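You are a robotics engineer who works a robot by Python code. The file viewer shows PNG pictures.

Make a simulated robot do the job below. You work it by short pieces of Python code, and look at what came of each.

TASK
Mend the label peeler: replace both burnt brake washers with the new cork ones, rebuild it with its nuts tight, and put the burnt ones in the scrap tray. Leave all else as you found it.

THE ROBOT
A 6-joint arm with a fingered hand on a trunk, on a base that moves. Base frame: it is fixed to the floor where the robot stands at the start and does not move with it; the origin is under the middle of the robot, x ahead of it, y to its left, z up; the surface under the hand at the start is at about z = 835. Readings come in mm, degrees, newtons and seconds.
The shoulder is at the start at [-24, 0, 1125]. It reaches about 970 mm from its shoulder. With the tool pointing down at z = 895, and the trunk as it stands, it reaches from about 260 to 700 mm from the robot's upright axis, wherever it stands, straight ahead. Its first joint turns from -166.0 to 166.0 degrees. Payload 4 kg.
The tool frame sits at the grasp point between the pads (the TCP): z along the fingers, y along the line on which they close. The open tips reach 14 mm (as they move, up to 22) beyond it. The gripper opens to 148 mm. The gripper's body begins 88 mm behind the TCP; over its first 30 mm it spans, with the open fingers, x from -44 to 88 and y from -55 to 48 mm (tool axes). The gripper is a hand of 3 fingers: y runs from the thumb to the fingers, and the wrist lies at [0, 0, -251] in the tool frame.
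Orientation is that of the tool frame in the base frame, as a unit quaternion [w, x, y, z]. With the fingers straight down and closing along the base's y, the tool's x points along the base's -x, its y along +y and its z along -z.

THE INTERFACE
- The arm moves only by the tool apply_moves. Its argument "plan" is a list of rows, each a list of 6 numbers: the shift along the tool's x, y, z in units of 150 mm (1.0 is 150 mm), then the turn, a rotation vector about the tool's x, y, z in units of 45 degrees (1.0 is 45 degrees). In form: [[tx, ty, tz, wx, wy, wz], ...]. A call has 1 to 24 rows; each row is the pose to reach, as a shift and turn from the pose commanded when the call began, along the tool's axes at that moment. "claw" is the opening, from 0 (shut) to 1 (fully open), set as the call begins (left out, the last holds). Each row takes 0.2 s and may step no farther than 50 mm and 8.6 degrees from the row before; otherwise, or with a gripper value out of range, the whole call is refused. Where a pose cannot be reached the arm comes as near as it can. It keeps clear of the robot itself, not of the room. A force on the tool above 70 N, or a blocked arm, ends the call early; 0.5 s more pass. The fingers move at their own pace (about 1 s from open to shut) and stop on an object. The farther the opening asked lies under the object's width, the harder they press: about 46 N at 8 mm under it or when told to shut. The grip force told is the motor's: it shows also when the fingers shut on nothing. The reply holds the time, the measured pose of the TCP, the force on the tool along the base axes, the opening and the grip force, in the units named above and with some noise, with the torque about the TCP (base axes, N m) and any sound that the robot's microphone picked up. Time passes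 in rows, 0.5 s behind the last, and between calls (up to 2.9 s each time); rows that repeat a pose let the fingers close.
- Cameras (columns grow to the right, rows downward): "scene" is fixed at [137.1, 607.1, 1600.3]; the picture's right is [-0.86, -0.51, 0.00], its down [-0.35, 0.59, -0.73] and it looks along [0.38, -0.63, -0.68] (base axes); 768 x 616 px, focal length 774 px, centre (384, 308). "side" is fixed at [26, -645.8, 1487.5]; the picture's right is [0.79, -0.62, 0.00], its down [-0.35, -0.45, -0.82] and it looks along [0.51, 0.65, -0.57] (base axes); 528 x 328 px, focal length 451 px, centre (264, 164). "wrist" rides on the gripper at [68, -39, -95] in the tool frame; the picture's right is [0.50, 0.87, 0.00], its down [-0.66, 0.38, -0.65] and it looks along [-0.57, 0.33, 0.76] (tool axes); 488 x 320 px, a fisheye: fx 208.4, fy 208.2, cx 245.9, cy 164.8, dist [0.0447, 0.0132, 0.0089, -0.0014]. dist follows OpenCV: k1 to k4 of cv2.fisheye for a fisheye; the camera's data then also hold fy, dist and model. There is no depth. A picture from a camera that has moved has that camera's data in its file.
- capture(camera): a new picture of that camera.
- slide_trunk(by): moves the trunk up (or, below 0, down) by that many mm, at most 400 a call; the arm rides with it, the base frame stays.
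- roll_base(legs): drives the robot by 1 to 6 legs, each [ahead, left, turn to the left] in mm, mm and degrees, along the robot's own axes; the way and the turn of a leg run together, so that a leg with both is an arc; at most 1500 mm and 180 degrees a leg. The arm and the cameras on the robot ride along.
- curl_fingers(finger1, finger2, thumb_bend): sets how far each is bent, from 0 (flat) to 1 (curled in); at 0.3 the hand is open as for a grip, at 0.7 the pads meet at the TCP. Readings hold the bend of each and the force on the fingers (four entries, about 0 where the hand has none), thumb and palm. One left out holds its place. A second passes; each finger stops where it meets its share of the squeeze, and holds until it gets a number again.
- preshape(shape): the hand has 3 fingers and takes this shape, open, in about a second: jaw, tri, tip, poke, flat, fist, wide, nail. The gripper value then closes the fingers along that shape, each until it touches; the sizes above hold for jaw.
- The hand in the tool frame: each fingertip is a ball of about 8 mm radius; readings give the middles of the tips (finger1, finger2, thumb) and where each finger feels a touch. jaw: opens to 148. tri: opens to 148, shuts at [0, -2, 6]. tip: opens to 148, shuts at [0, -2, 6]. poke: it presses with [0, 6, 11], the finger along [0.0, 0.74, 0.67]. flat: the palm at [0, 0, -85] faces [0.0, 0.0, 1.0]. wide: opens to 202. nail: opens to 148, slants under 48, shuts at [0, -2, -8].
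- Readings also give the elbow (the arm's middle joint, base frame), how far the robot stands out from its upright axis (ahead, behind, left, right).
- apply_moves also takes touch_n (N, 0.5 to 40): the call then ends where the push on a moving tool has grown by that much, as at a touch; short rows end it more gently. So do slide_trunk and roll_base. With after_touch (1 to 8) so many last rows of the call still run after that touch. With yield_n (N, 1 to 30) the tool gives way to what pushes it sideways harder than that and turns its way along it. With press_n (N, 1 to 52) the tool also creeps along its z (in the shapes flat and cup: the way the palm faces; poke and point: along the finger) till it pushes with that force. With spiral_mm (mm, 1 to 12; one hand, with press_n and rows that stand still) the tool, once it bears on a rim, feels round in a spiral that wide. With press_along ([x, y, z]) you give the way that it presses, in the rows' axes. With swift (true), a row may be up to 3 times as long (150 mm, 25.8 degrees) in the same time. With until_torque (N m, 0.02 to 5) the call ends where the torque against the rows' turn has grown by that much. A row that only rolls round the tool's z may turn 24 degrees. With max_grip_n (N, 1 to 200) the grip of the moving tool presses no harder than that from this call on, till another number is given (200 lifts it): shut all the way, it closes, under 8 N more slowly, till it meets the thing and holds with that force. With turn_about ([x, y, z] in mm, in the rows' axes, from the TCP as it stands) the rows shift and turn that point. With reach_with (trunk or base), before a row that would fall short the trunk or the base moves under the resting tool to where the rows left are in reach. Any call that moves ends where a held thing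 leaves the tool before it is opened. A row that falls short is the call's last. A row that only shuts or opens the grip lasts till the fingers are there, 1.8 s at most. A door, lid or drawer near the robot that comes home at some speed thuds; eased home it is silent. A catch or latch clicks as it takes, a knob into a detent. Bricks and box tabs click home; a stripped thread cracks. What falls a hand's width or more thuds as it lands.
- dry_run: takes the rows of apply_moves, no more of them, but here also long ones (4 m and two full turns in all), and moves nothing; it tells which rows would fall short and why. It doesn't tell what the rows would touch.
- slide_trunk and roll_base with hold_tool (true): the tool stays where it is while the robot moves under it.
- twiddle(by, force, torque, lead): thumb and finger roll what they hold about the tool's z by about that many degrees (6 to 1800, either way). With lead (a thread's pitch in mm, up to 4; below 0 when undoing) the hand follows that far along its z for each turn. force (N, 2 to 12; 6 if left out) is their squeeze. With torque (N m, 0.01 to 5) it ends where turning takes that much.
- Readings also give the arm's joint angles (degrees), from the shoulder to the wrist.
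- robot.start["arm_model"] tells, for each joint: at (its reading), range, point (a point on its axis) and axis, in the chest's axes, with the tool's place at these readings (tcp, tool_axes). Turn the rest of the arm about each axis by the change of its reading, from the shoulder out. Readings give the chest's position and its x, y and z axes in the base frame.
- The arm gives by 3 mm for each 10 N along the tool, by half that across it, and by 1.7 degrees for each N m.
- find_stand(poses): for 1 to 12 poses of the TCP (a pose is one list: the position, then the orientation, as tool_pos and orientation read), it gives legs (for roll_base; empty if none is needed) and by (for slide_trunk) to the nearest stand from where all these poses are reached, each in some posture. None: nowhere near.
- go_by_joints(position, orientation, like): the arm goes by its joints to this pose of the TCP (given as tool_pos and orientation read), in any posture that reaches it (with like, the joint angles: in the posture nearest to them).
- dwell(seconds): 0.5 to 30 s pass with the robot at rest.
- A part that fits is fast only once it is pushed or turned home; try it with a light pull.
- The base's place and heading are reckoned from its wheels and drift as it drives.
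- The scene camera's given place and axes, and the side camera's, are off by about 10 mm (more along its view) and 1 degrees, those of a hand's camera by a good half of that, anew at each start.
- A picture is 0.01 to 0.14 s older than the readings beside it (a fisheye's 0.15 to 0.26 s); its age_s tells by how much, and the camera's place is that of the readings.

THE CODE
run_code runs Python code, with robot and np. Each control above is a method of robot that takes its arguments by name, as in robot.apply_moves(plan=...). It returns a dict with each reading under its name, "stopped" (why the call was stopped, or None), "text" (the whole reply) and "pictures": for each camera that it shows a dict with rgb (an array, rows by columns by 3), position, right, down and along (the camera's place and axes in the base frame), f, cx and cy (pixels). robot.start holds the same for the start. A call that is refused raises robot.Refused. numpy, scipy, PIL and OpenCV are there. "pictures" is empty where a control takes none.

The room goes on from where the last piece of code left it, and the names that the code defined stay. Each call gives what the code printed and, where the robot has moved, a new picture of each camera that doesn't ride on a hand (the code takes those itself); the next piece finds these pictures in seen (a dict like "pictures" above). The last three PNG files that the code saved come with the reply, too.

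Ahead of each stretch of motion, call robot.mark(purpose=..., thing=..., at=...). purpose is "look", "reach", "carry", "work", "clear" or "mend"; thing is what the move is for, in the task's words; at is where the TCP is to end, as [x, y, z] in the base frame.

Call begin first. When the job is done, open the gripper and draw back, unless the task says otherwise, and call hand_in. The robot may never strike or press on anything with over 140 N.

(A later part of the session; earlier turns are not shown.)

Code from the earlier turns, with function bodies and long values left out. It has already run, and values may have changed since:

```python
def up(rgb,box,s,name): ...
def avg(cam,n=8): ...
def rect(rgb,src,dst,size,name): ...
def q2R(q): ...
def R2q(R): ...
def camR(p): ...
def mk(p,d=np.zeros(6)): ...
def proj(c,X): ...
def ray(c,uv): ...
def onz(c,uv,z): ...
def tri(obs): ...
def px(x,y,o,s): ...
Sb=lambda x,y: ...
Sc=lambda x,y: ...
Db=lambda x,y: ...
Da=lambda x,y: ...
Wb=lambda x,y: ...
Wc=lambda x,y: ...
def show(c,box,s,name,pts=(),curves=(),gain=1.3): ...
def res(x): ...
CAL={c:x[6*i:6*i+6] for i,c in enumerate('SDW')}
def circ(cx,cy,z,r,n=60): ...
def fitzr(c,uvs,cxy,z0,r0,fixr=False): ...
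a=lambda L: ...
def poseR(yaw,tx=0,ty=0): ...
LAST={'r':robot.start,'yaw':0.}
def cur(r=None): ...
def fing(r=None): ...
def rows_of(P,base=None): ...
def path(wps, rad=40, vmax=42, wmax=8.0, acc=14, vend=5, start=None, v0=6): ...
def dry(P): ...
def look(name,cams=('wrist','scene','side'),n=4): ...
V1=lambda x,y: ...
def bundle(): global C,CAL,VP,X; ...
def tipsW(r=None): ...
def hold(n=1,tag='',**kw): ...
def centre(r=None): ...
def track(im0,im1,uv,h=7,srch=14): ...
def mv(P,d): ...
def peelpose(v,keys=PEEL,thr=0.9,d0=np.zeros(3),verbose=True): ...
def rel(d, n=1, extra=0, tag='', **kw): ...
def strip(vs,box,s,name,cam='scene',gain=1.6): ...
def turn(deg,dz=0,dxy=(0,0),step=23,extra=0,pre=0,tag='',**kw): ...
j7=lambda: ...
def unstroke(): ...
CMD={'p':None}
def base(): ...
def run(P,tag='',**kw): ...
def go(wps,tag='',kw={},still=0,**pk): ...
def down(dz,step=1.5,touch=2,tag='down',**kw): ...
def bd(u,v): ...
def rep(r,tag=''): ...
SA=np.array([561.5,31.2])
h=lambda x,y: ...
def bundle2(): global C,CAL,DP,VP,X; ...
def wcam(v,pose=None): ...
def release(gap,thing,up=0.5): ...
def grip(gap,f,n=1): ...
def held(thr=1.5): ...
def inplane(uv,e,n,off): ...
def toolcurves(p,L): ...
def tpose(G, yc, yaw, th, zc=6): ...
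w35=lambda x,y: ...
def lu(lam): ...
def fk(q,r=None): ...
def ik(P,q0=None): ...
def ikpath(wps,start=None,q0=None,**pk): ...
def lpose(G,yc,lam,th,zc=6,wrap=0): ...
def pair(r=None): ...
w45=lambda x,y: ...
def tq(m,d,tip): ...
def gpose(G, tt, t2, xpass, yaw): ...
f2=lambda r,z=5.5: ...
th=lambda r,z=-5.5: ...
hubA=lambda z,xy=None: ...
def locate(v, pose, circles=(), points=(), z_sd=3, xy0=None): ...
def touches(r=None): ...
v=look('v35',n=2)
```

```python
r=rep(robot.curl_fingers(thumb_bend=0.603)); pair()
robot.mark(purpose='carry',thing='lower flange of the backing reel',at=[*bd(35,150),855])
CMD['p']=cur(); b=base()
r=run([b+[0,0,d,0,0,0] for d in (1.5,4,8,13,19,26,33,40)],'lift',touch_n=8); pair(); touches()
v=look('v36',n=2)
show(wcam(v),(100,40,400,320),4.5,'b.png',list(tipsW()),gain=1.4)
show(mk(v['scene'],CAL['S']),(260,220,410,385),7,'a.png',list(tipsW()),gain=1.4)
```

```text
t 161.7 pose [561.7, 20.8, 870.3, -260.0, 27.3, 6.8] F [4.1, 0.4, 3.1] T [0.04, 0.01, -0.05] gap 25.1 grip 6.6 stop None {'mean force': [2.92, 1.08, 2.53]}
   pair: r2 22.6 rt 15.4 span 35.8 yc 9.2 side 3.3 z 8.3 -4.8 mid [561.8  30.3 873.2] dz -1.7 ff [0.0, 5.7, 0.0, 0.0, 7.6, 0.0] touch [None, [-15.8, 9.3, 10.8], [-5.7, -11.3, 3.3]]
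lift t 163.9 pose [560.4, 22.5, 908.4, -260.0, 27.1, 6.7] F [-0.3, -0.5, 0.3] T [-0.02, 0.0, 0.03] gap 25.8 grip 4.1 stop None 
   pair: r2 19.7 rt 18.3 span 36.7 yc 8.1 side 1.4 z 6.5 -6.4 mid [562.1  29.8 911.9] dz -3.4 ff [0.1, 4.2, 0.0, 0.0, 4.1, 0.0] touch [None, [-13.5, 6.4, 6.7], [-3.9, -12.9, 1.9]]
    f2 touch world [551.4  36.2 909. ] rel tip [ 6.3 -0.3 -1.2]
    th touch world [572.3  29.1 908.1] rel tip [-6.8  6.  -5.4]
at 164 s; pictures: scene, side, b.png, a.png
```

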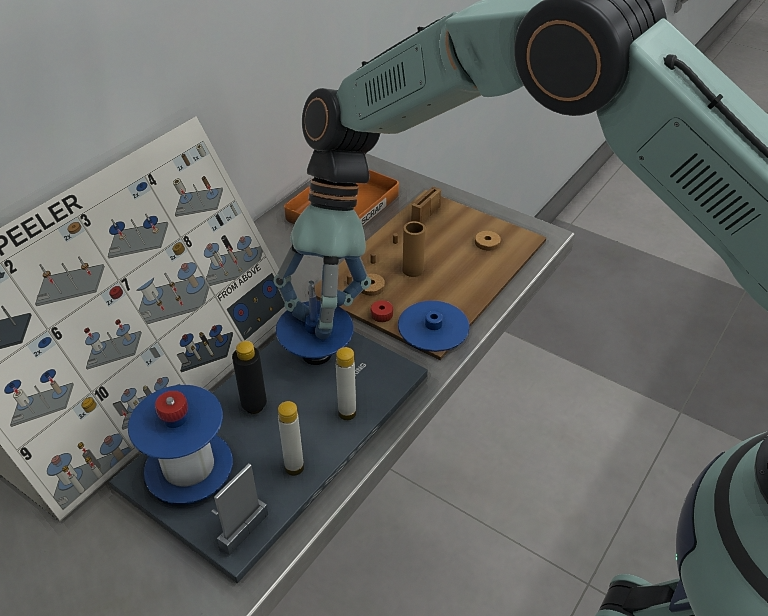

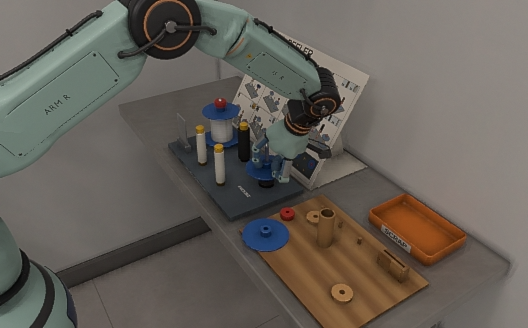

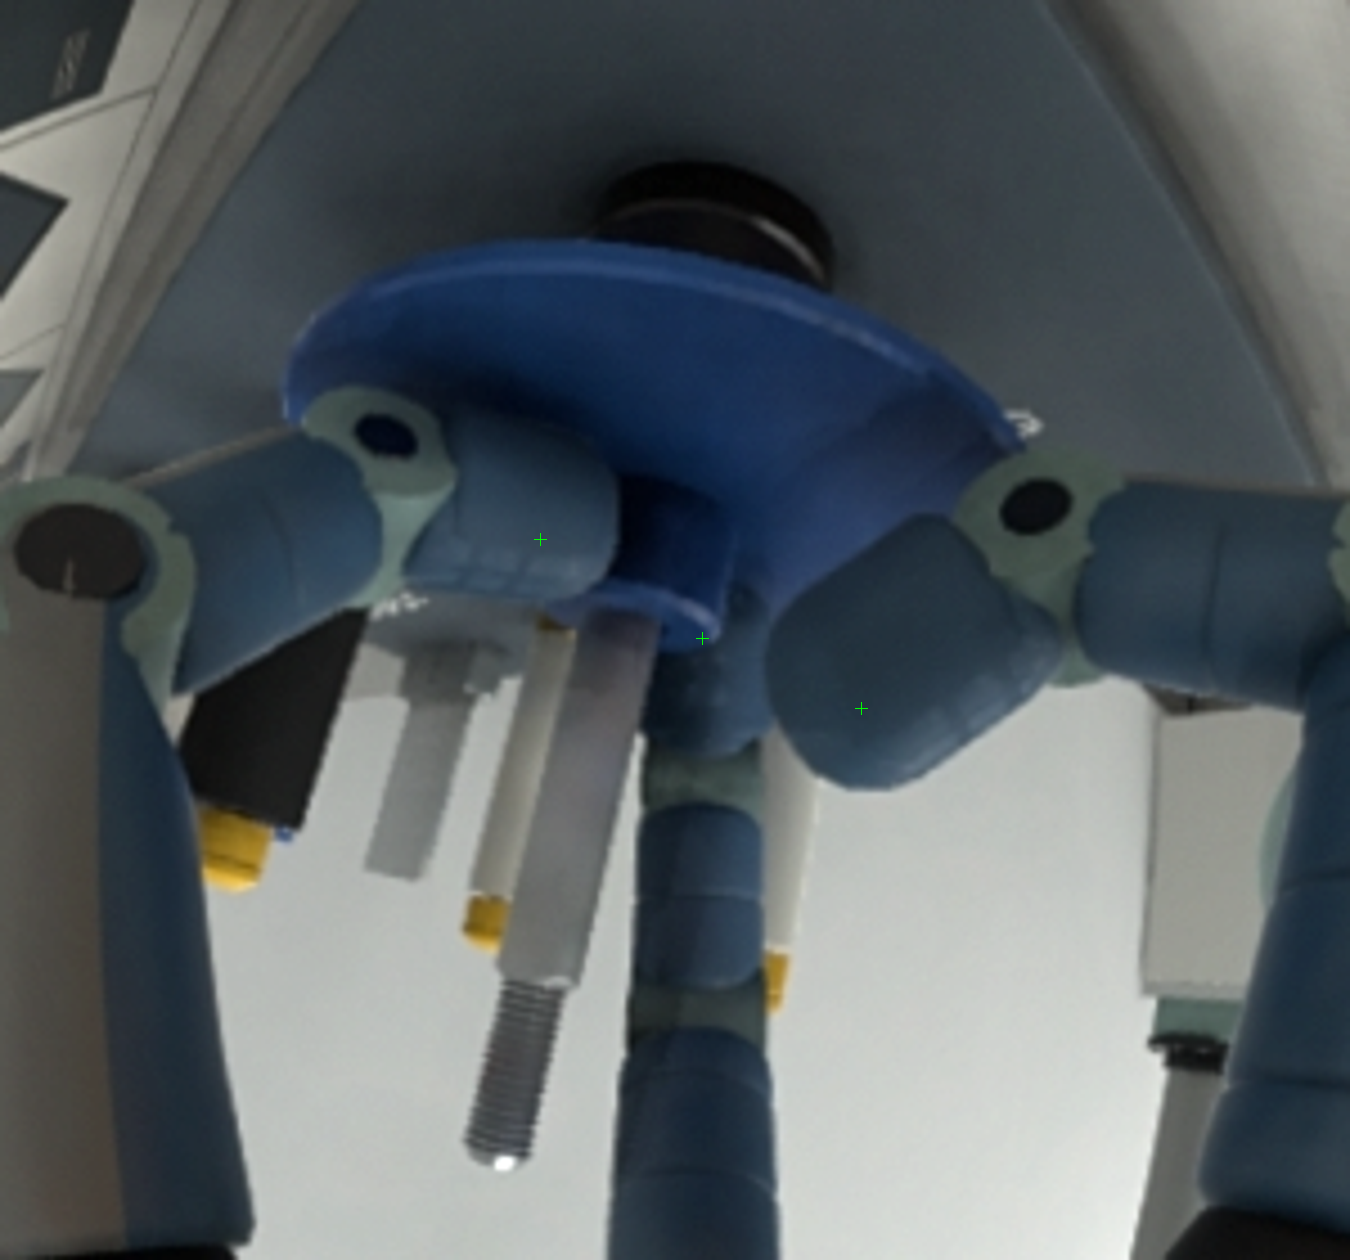

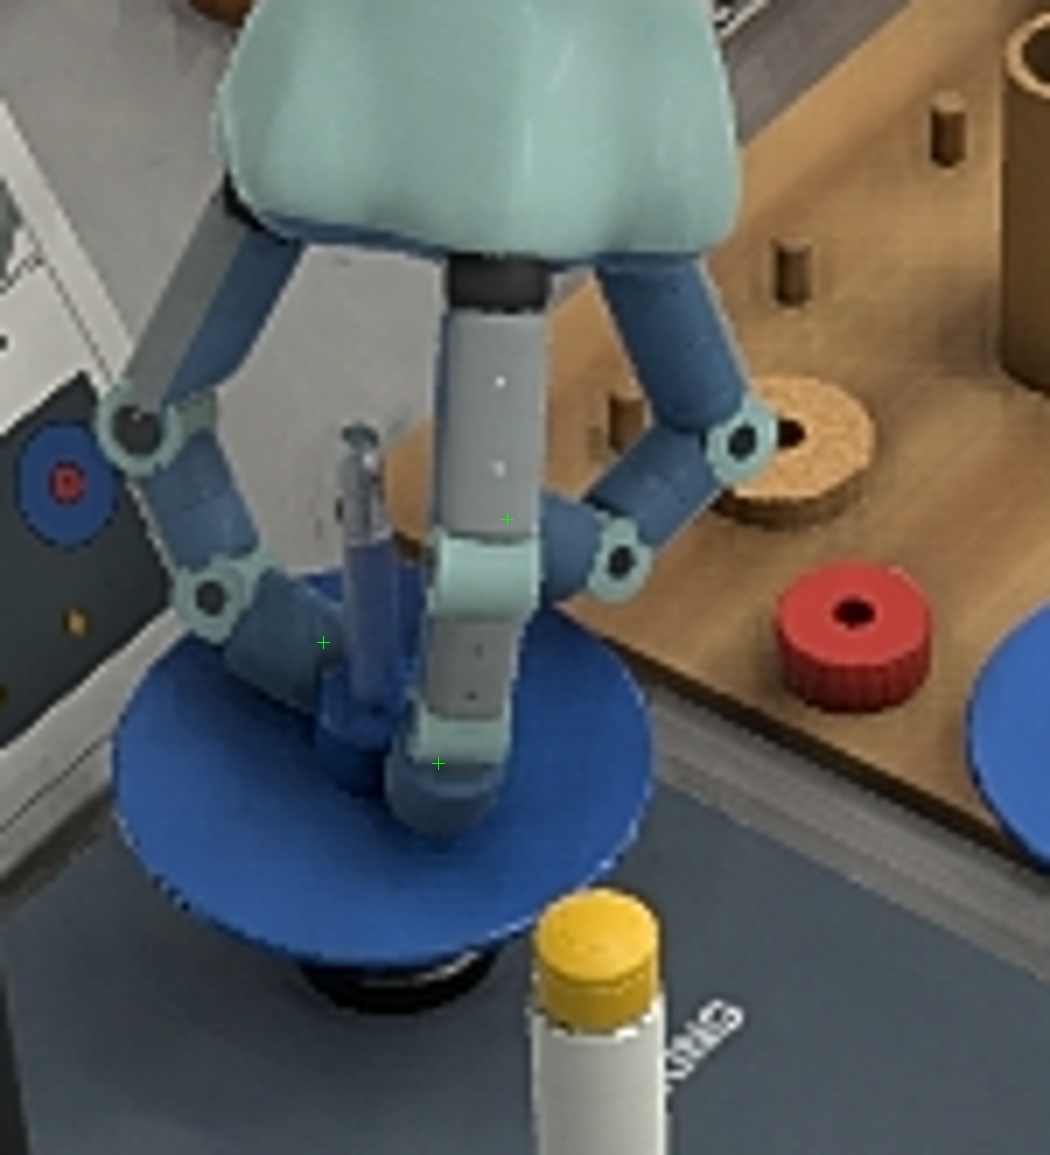

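```python
FA2=bd(35,152); b=base()
off=b[:2]-SA
W=[b+[0,0,112,0,0,0],np.r_[FA2+off,b[2]+95,b[3:]],np.r_[FA2+off,872,b[3:]]]
Q=ikpath(W,rad=[16,60],vmax=30); print(len(Q),Q.min(0).round(0),Q.max(0).round(0))
r=go([b+[0,0,105,0,0,0]],vmax=18,acc=6,vend=6,v0=5); pair(); touches()
v=look('v37',n=2)
show(wcam(v),(100,40,400,320),4.5,'b.png',list(tipsW()),gain=1.4)
show(mk(v['scene'],CAL['S']),(240,160,410,385),5,'a.png',list(tipsW()),gain=1.4)
```

```text
19 [  9.  35.   0.  71.  23.  68. 122.   0.] [ 35.  49.   0.  80.  29.  80. 151.   0.]
 n=8 t 165.9 pose [560.7, 20.2, 1014.7, -260.0, 27.1, 6.7] F [1.1, -0.3, 0.1] T [0.0, -0.01, -0.02] gap 26.0 grip 4.3 stop None 
   pair: r2 20.4 rt 18.3 span 37.7 yc 8.2 side 1.7 z 7.6 -6.4 mid [ 562.    27.9 1017.8] dz -4.1 ff [0.0, 4.6, 0.0, 0.0, 4.1, 0.0] touch [None, [-12.6, 8.0, 6.5], [-3.4, -13.4, 2.6]]
    f2 touch world [ 550.3   32.7 1015.1] rel tip [ 5.6 -2.3 -0.6]
    th touch world [ 573.1   26.8 1013.6] rel tip [-6.3  6.  -6.3]
at 166 s; pictures: scene, side, b.png, a.png
```

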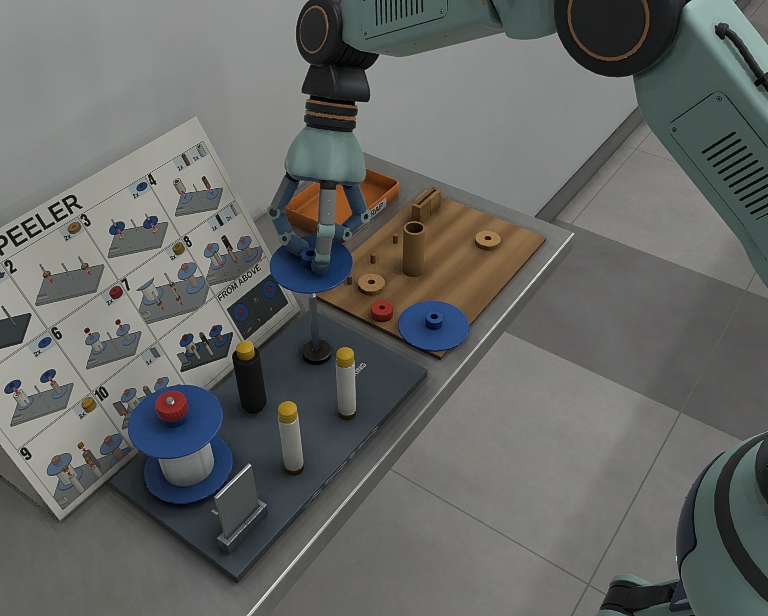

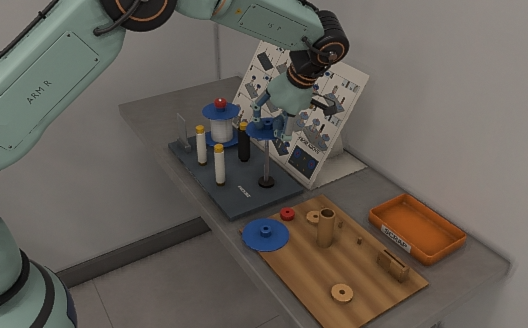

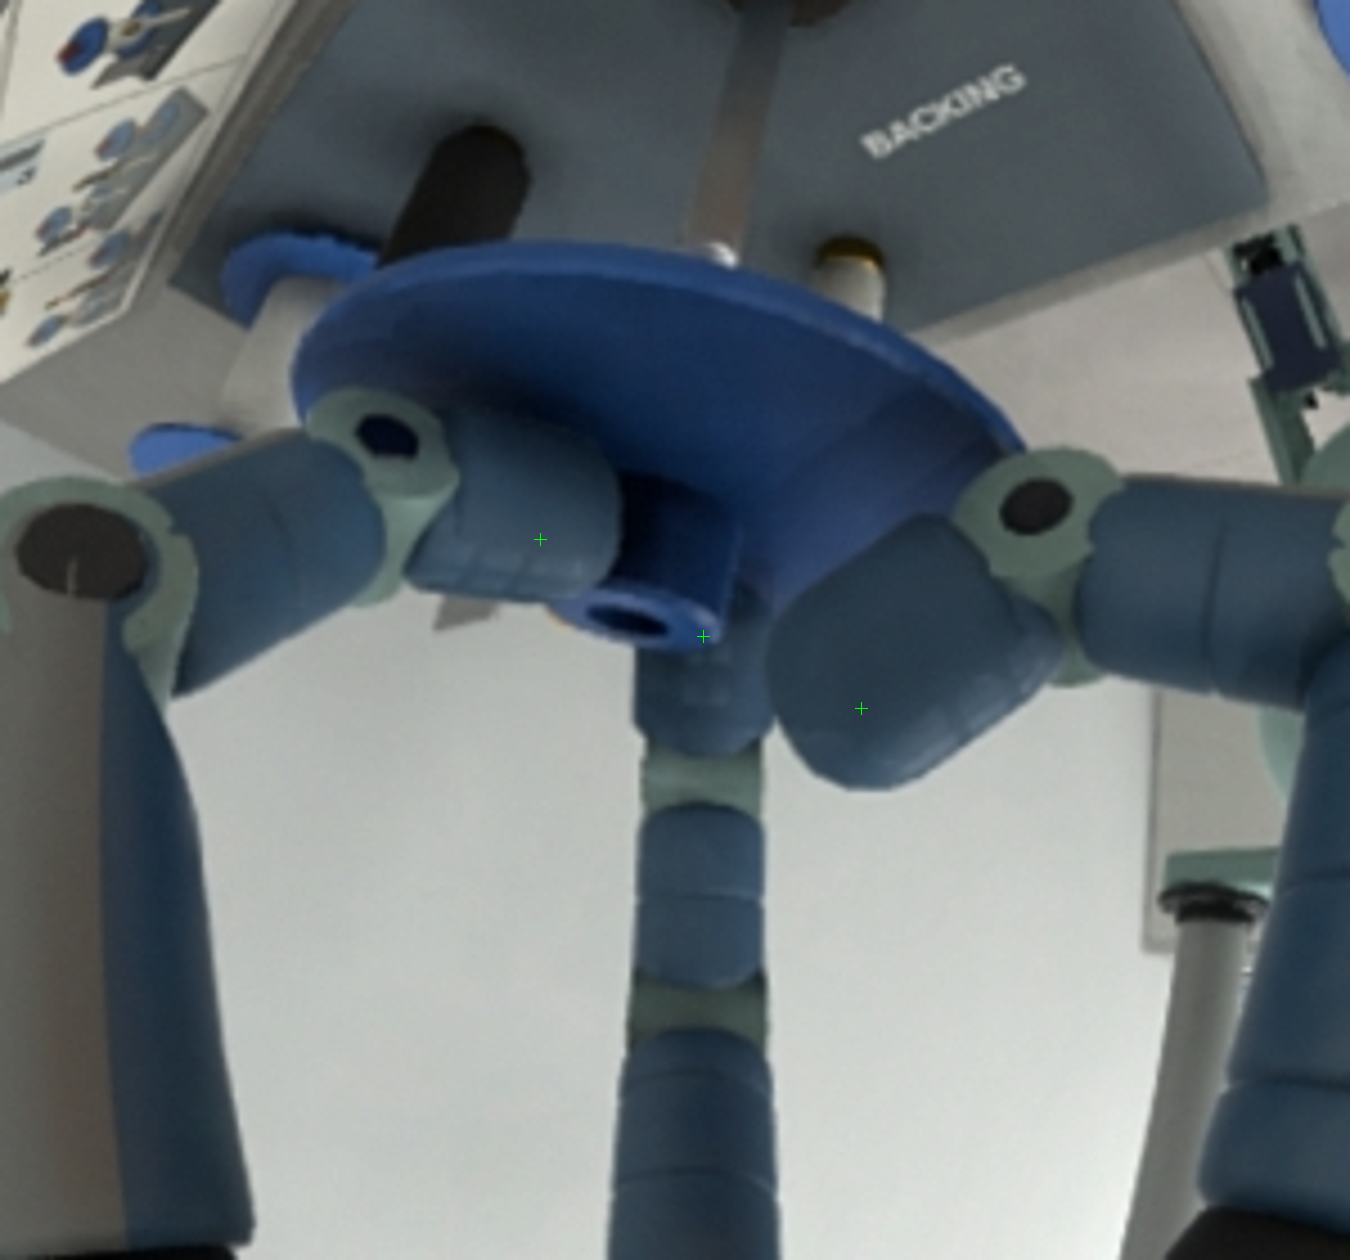

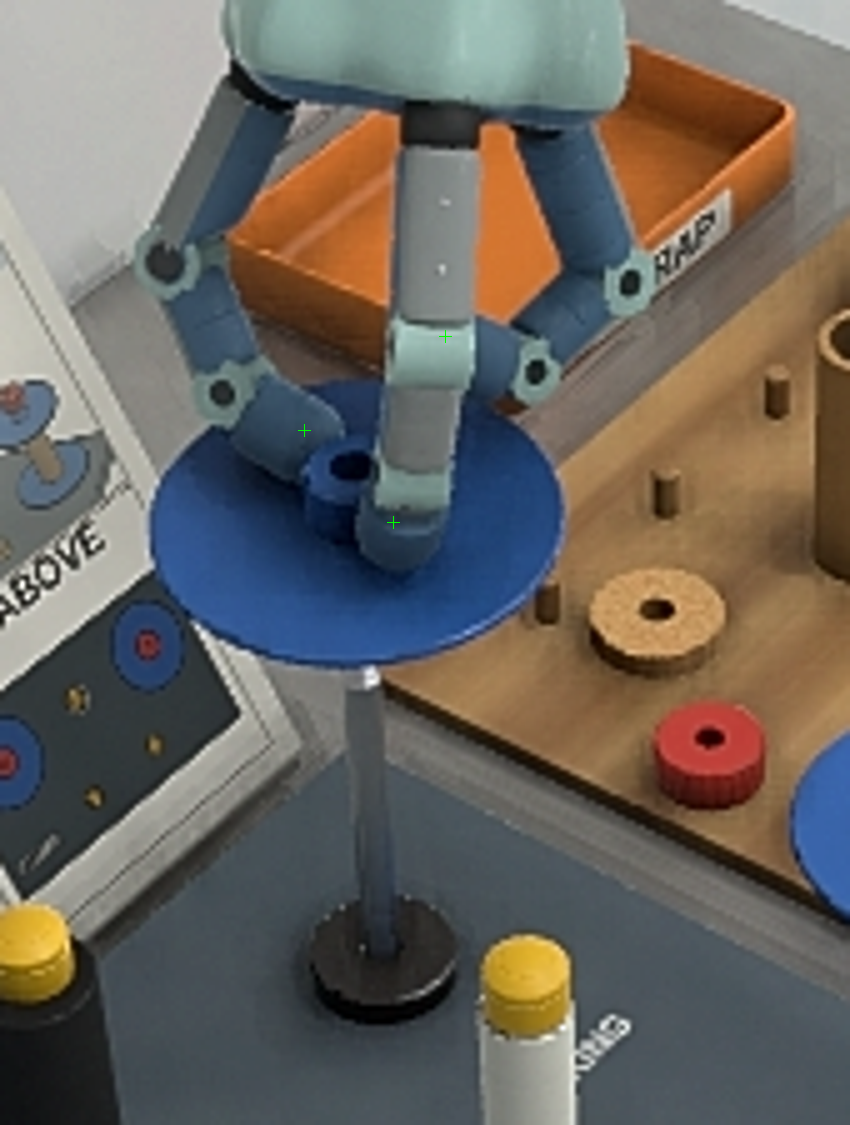

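```python
b=base()
r=go([np.r_[FA2+off,b[2]-5,b[3:]],np.r_[FA2+off,861,b[3:]]],rad=[70],vmax=32,acc=9); pair()
r=down(14); pair()
v=look('v38',n=2)
show(wcam(v),(100,40,400,320),4.5,'b.png',list(tipsW()),gain=1.4)
show(mk(v['scene'],CAL['S']),(370,170,560,370),5,'a.png',list(tipsW()),gain=1.4)
```

```text
n=16 t 169.5 pose [441.2, -221.0, 859.7, -260.0, 27.3, 6.8] F [-0.1, -0.1, -0.7] T [0.0, 0.05, -0.02] gap 26.0 grip 4.5 stop None 
   pair: r2 20.4 rt 18.3 span 37.7 yc 8.2 side 1.7 z 7.6 -6.4 mid [ 442.5 -213.3  862.8] dz -4.0 ff [0.1, 4.5, 0.1, 0.0, 4.2, 0.0] touch [None, [-13.4, 8.0, 5.6], [-4.3, -12.2, 2.1]]
down t 171.3 pose [441.9, -220.4, 854.7, -259.8, 27.2, 7.0] F [0.5, -0.6, 0.7] T [0.0, 0.0, 0.0] gap 25.7 grip 6.4 stop stopped in row 6: the force on the tool changed by as much as was asked; the commanded pose now lies on the row's line, as far along as the tool got {'stopped in row 6': "the force on the tool changed by as much as was asked; the commanded pose now lies on the row's line, as far along as the tool got"}
   pair: r2 20.4 rt 17.2 span 36.5 yc 7.9 side 2.2 z 7.6 -5.4 mid [ 442.6 -212.6  857.4] dz -3.1 ff [0.1, 6.9, 0.0, 0.0, 5.5, 0.1] touch [None, [-12.0, 9.7, 8.6], [-3.9, -12.4, 1.7]]
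at 171 s; pictures: scene, side, b.png, a.png
```

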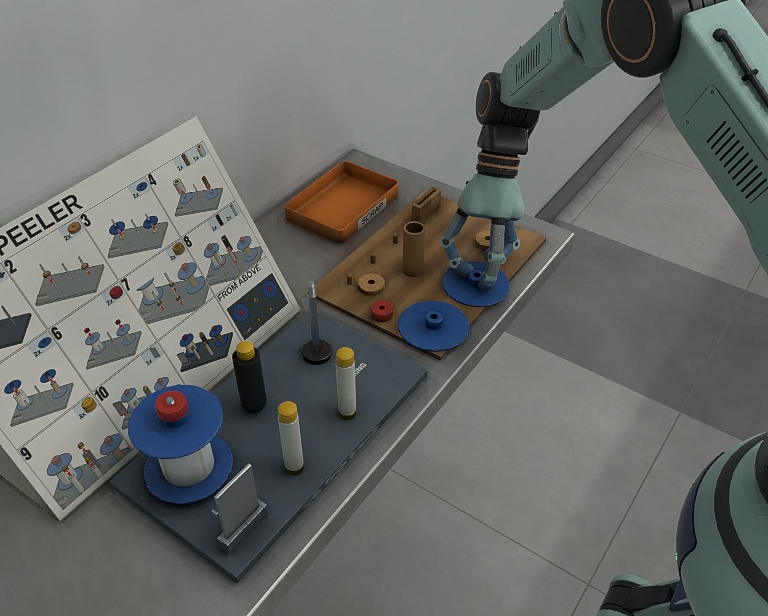

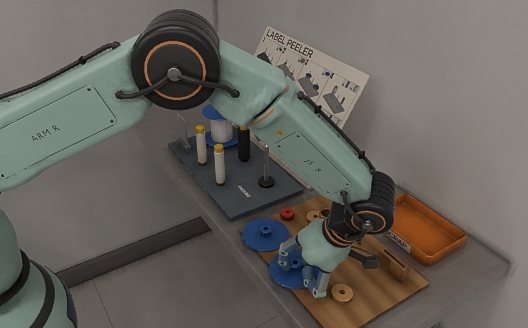

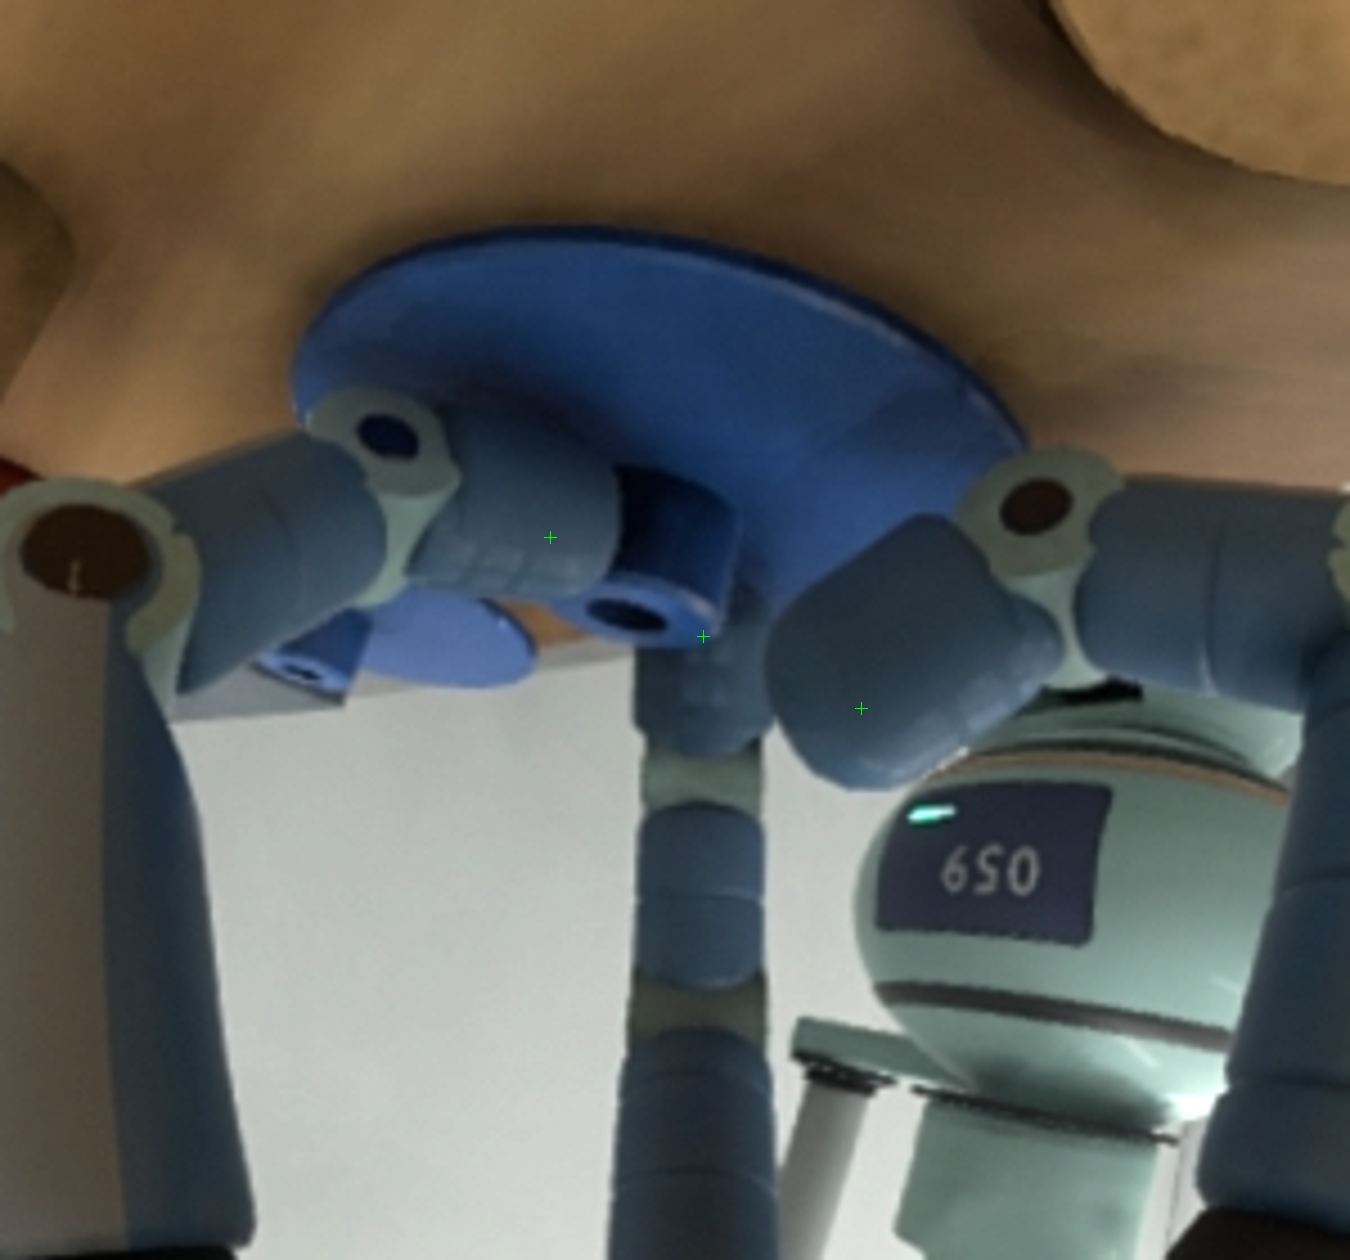

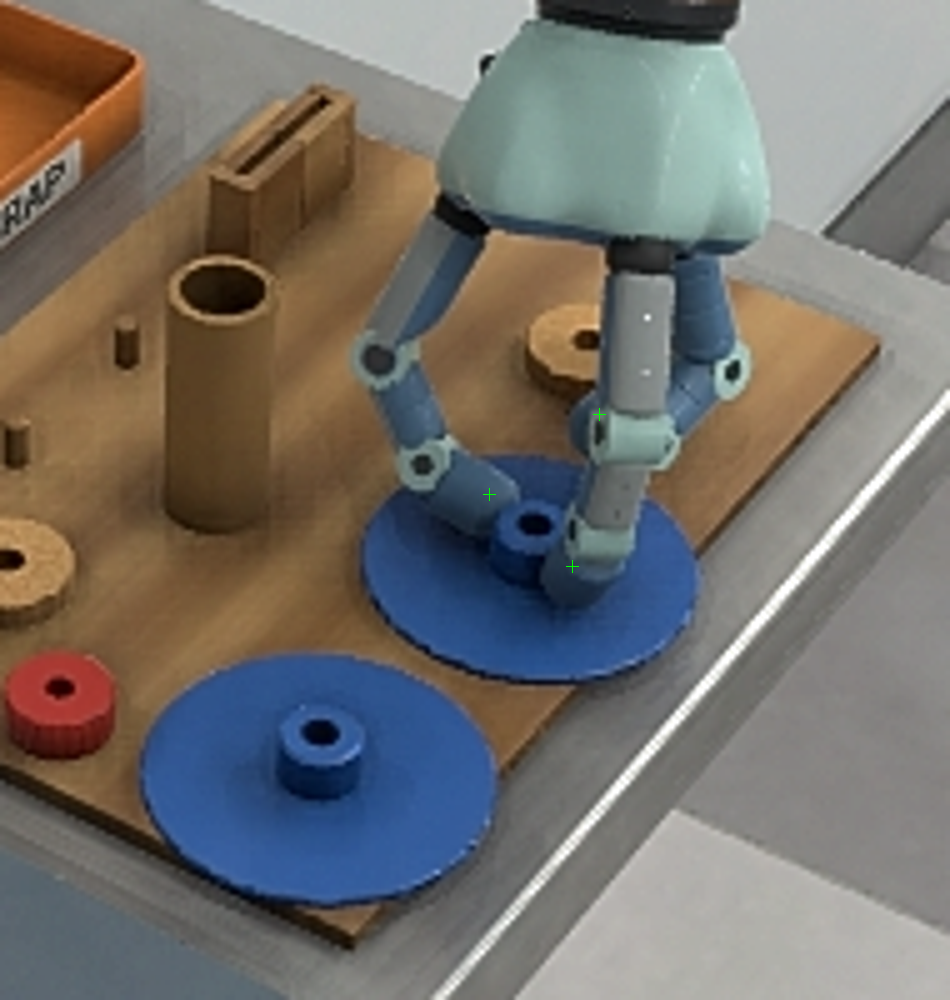

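```python
robot.mark(purpose='clear',thing='lower flange of the backing reel',at=[442,-220,900])
r=rep(robot.curl_fingers(finger2=0.545,thumb_bend=0.50)); pair()
wA=lambda z,back=0:gpose([SA[0]+back*lu(280)[0],SA[1]+back*lu(280)[1],z],th(28,-3),f2(31.7,7),53.5,-260)
b=base(); print(wA(858.7).round(1))
robot.mark(purpose='reach',thing='burnt brake washer of the backing reel',at=list(wA(858.7)[:3]))
W=[b+[0,0,95,0,0,0],wA(950,50),wA(905,2),wA(872)]
Q=ikpath(W,rad=[50,35,15]); print(Q.min(0).round(0),Q.max(0).round(0))
r=go(W,rad=[50,35,15],vmax=36,acc=10,vend=4); pair(); fing()
v=look('v39',n=3)
show(wcam(v,base()),(130,50,370,290),5.5,'b.png',list(tipsW()),[circ(*SA,860,20,36),circ(*SA,849.7,20,36),circ(*SA,956,5,12)],gain=1.8)
show(mk(v['scene'],CAL['S']),(270,260,380,385),9,'a.png',list(tipsW()),gain=1.6)
```

```text
t 172.6 pose [442.0, -220.4, 854.6, -259.8, 27.2, 6.9] F [-0.1, -0.1, 0.5] T [0.0, -0.04, 0.02] gap 36.9 grip 0.0 stop None {'mean force': [-0.13, -0.01, 0.24]}
   pair: r2 35.8 rt 32.3 span 60.3 yc 16.6 side 1.7 z 5.1 -4.7 mid [ 446.4 -205.8  861.3] dz 7.4 ff [0.1, 0.1, 0.0, 0.1, 0.1, 0.1] touch None
[ 557.9   17.1  854.5 -260.    24.7    1.2]
[  9.  40.   0.  78.  23.  54. 122.   0.] [ 34.  49.   0.  81.  32.  74. 142.   0.]
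 n=15 t 176.1 pose [557.7, 17.9, 868.3, -260.2, 24.8, 1.3] F [-0.4, -1.0, -0.9] T [0.0, 0.03, -0.03] gap 35.2 grip 0.1 stop None 
   pair: r2 38.1 rt 31.4 span 61.4 yc 17.5 side 2.8 z 6.1 -6.8 mid [561.2  33.6 875.9] dz -0.4 ff [0.0, 0.0, 0.0, 0.0, 0.0, 0.1] touch None
   bend [0.78, 0.54, 0.51] ff [0.0, 0.0, 0.0, 0.0, 0.0, 0.1] tips [[16.5, 8.6, -32.0], [-33.1, 18.8, 6.1], [-0.1, -31.4, -6.8]] j [8.6, 46.5, 0.0, 81.5, 31.9, 54.4, 140.7]
at 176 s; pictures: scene, side, b.png, a.png
```

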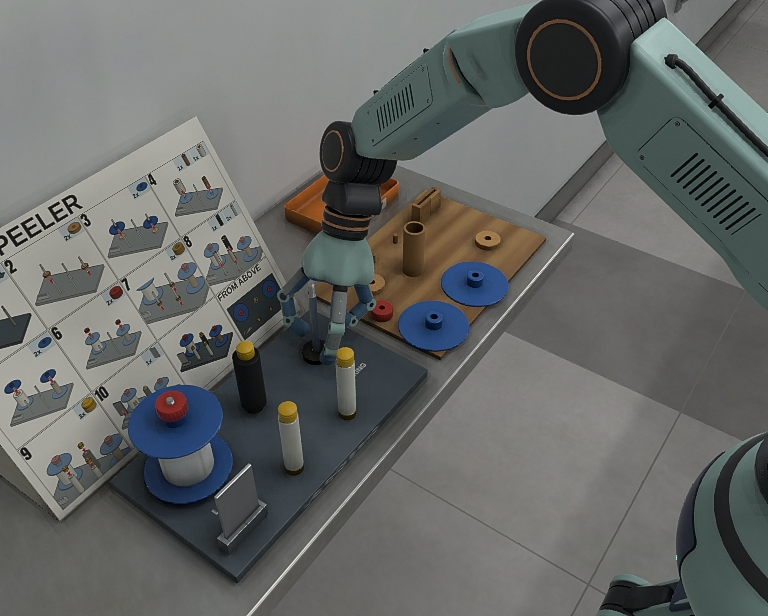

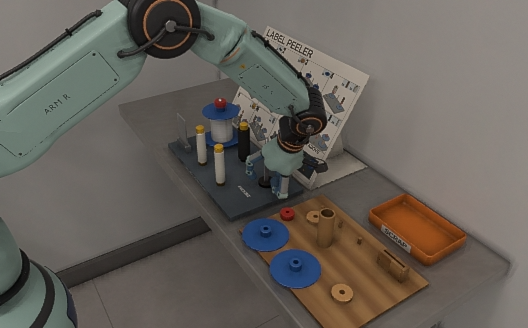

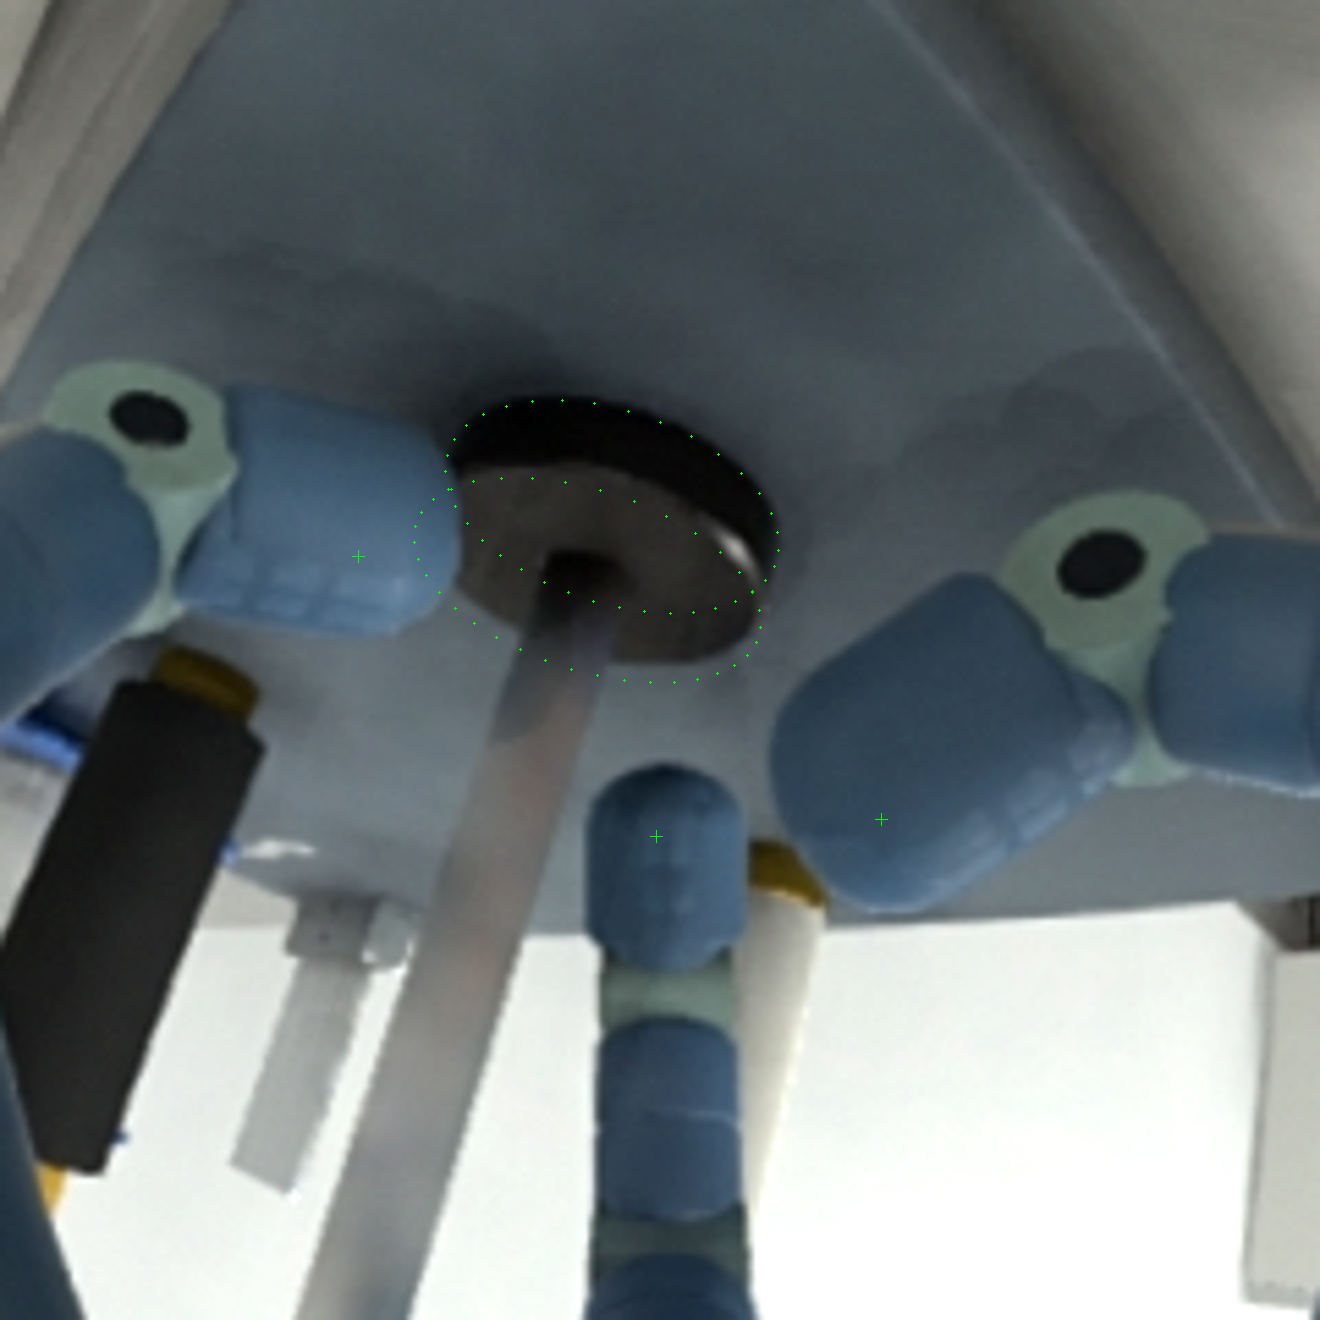

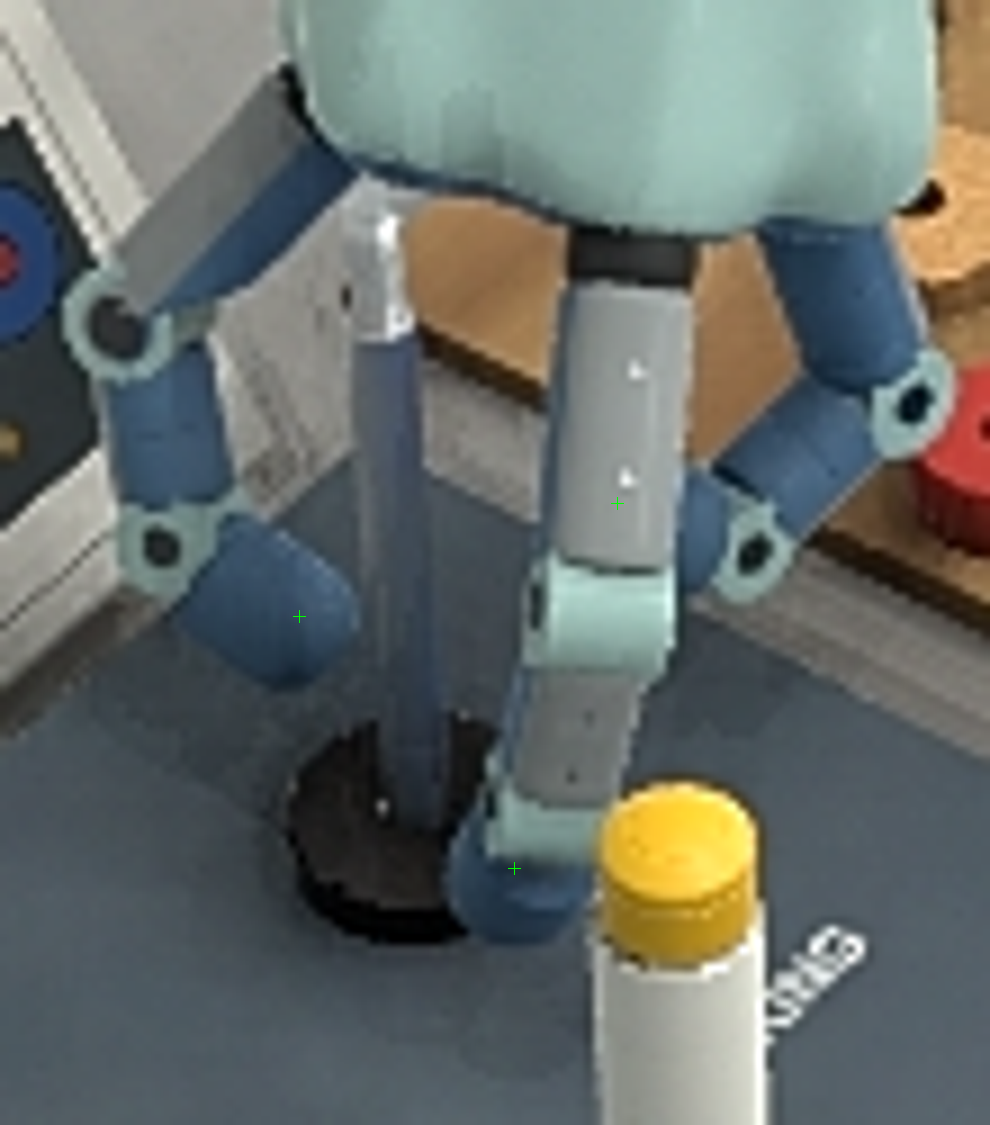

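```python
import inspect
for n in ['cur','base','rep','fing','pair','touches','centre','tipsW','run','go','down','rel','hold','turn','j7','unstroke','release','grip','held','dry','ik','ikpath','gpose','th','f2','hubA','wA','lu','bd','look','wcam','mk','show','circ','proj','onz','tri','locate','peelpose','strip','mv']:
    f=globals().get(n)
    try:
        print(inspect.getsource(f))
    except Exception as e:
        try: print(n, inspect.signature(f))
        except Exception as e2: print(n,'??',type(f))
print(cur(), CMD)
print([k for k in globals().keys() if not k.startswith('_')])
```

```text
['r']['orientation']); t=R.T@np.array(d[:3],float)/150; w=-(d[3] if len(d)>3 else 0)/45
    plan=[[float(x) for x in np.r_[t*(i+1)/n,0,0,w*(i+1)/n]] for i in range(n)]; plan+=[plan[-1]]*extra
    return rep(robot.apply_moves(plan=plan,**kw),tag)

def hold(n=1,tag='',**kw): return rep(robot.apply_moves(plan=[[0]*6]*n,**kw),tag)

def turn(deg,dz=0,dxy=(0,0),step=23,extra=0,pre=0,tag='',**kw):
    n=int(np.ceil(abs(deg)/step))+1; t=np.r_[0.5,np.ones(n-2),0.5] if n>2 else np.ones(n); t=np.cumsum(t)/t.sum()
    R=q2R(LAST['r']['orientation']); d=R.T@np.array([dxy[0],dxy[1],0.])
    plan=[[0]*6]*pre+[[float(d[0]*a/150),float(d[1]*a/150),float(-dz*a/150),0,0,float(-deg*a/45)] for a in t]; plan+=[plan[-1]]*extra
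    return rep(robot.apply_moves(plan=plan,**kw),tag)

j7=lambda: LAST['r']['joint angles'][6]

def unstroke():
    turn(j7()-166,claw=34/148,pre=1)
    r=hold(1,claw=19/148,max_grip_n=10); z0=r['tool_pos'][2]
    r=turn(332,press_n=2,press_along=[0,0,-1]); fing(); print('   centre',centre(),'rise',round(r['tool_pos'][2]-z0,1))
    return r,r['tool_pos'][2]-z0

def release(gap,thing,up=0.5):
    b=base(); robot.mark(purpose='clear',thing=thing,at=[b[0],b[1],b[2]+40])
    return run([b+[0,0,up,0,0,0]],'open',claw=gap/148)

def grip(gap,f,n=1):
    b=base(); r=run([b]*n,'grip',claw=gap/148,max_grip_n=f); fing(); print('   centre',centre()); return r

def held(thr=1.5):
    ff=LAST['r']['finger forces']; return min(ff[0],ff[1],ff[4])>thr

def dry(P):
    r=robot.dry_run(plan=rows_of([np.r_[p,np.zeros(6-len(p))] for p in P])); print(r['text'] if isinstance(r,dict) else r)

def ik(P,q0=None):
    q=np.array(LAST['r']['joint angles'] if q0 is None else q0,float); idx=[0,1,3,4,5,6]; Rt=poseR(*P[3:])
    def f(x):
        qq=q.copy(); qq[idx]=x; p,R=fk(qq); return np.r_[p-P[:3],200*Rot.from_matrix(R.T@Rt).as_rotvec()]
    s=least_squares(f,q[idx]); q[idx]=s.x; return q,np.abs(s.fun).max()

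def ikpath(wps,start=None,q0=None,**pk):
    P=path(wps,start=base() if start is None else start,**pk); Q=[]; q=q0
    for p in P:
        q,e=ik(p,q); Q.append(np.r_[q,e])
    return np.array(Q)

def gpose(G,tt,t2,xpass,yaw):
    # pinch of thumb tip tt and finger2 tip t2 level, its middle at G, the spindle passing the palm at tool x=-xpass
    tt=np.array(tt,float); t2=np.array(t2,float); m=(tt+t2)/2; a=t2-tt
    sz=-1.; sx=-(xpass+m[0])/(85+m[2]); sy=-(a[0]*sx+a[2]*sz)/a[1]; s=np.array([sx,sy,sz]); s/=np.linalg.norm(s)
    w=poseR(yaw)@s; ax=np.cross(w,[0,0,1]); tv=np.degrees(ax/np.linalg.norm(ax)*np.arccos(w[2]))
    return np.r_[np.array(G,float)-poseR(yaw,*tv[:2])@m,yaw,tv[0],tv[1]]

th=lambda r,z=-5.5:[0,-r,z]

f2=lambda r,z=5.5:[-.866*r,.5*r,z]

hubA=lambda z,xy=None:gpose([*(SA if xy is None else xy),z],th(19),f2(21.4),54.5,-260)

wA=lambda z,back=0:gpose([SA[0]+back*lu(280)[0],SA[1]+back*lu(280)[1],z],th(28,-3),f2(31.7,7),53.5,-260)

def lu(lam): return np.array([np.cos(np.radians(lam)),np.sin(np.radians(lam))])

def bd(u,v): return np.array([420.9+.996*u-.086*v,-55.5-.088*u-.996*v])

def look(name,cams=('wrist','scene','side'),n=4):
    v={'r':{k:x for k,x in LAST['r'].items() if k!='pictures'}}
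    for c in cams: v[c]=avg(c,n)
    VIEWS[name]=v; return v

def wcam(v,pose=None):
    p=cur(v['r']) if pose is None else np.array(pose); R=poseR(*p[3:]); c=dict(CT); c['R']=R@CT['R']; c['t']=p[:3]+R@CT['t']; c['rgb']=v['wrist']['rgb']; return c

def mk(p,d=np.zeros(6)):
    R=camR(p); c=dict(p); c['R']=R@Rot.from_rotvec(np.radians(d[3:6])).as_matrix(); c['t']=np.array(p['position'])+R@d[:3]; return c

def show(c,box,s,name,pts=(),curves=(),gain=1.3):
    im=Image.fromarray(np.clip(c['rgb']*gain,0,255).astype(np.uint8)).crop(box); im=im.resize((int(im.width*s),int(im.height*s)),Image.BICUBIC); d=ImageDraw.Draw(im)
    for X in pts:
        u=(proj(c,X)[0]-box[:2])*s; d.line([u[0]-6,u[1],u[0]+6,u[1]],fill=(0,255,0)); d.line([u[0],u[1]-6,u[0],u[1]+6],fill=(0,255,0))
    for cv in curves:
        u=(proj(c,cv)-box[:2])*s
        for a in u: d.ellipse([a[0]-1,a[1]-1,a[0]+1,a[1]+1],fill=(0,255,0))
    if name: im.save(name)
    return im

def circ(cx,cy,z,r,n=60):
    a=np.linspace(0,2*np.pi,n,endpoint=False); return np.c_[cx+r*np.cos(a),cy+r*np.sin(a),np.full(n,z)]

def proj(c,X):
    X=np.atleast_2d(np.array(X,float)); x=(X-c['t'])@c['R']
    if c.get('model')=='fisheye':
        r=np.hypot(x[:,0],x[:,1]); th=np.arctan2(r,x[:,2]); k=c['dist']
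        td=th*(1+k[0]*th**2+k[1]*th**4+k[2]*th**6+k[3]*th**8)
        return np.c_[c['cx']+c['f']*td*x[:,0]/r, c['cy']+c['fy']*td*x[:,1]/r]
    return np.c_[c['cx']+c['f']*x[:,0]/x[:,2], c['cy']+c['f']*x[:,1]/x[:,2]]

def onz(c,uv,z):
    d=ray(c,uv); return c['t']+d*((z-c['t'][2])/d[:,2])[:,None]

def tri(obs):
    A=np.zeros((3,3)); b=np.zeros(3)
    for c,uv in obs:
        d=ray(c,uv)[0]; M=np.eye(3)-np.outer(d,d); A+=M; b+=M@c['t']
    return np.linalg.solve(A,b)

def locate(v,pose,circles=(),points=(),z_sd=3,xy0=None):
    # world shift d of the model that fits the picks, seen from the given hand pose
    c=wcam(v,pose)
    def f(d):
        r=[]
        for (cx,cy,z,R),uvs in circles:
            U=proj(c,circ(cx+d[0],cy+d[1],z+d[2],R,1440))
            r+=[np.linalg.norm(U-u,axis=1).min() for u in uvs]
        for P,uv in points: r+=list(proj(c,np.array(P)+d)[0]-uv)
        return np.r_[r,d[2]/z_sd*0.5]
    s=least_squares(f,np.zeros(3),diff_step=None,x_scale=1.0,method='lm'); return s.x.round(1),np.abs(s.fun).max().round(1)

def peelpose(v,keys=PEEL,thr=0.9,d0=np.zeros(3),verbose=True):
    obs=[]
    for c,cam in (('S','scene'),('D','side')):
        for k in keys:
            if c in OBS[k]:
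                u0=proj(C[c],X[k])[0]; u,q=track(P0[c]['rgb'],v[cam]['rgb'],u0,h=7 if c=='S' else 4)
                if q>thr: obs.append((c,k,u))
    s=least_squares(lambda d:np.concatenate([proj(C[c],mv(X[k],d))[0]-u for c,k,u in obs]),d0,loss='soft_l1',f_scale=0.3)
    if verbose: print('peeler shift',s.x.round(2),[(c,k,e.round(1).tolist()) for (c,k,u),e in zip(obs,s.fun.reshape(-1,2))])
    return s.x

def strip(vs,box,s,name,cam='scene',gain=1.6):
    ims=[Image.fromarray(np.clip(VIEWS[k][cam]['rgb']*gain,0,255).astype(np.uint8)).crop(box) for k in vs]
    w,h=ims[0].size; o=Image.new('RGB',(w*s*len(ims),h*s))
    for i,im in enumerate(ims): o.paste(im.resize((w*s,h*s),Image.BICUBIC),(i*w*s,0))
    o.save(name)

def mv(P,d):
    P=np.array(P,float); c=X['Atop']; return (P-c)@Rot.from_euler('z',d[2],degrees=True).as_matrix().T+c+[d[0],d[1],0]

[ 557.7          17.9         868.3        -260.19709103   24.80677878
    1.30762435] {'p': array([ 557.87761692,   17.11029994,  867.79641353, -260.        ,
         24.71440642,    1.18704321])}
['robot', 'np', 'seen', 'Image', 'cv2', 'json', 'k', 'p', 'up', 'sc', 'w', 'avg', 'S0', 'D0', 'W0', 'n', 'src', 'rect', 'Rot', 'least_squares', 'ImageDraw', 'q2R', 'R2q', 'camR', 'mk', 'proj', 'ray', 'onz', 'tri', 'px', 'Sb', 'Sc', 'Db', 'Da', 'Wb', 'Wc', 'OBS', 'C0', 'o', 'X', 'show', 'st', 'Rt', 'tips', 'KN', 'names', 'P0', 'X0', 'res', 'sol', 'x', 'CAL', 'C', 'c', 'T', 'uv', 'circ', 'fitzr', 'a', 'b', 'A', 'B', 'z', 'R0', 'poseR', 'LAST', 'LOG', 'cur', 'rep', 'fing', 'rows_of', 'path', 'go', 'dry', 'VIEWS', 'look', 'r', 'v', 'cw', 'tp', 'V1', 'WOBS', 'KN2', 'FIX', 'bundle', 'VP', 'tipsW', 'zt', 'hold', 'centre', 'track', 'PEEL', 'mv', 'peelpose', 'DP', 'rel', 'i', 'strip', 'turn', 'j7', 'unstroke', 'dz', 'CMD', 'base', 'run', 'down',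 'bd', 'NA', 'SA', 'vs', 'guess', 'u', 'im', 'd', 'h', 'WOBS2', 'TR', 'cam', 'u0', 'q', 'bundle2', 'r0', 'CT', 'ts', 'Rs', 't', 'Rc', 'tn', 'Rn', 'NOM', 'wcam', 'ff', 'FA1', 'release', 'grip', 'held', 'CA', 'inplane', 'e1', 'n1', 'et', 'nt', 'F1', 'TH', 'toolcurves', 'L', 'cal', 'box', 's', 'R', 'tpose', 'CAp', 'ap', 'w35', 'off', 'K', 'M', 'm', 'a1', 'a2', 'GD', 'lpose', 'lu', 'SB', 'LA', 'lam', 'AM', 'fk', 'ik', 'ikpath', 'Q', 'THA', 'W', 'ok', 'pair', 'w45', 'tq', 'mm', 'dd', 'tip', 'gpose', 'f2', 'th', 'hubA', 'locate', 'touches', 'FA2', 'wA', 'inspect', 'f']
at 176 s; pictures: none, as the robot has not moved
```

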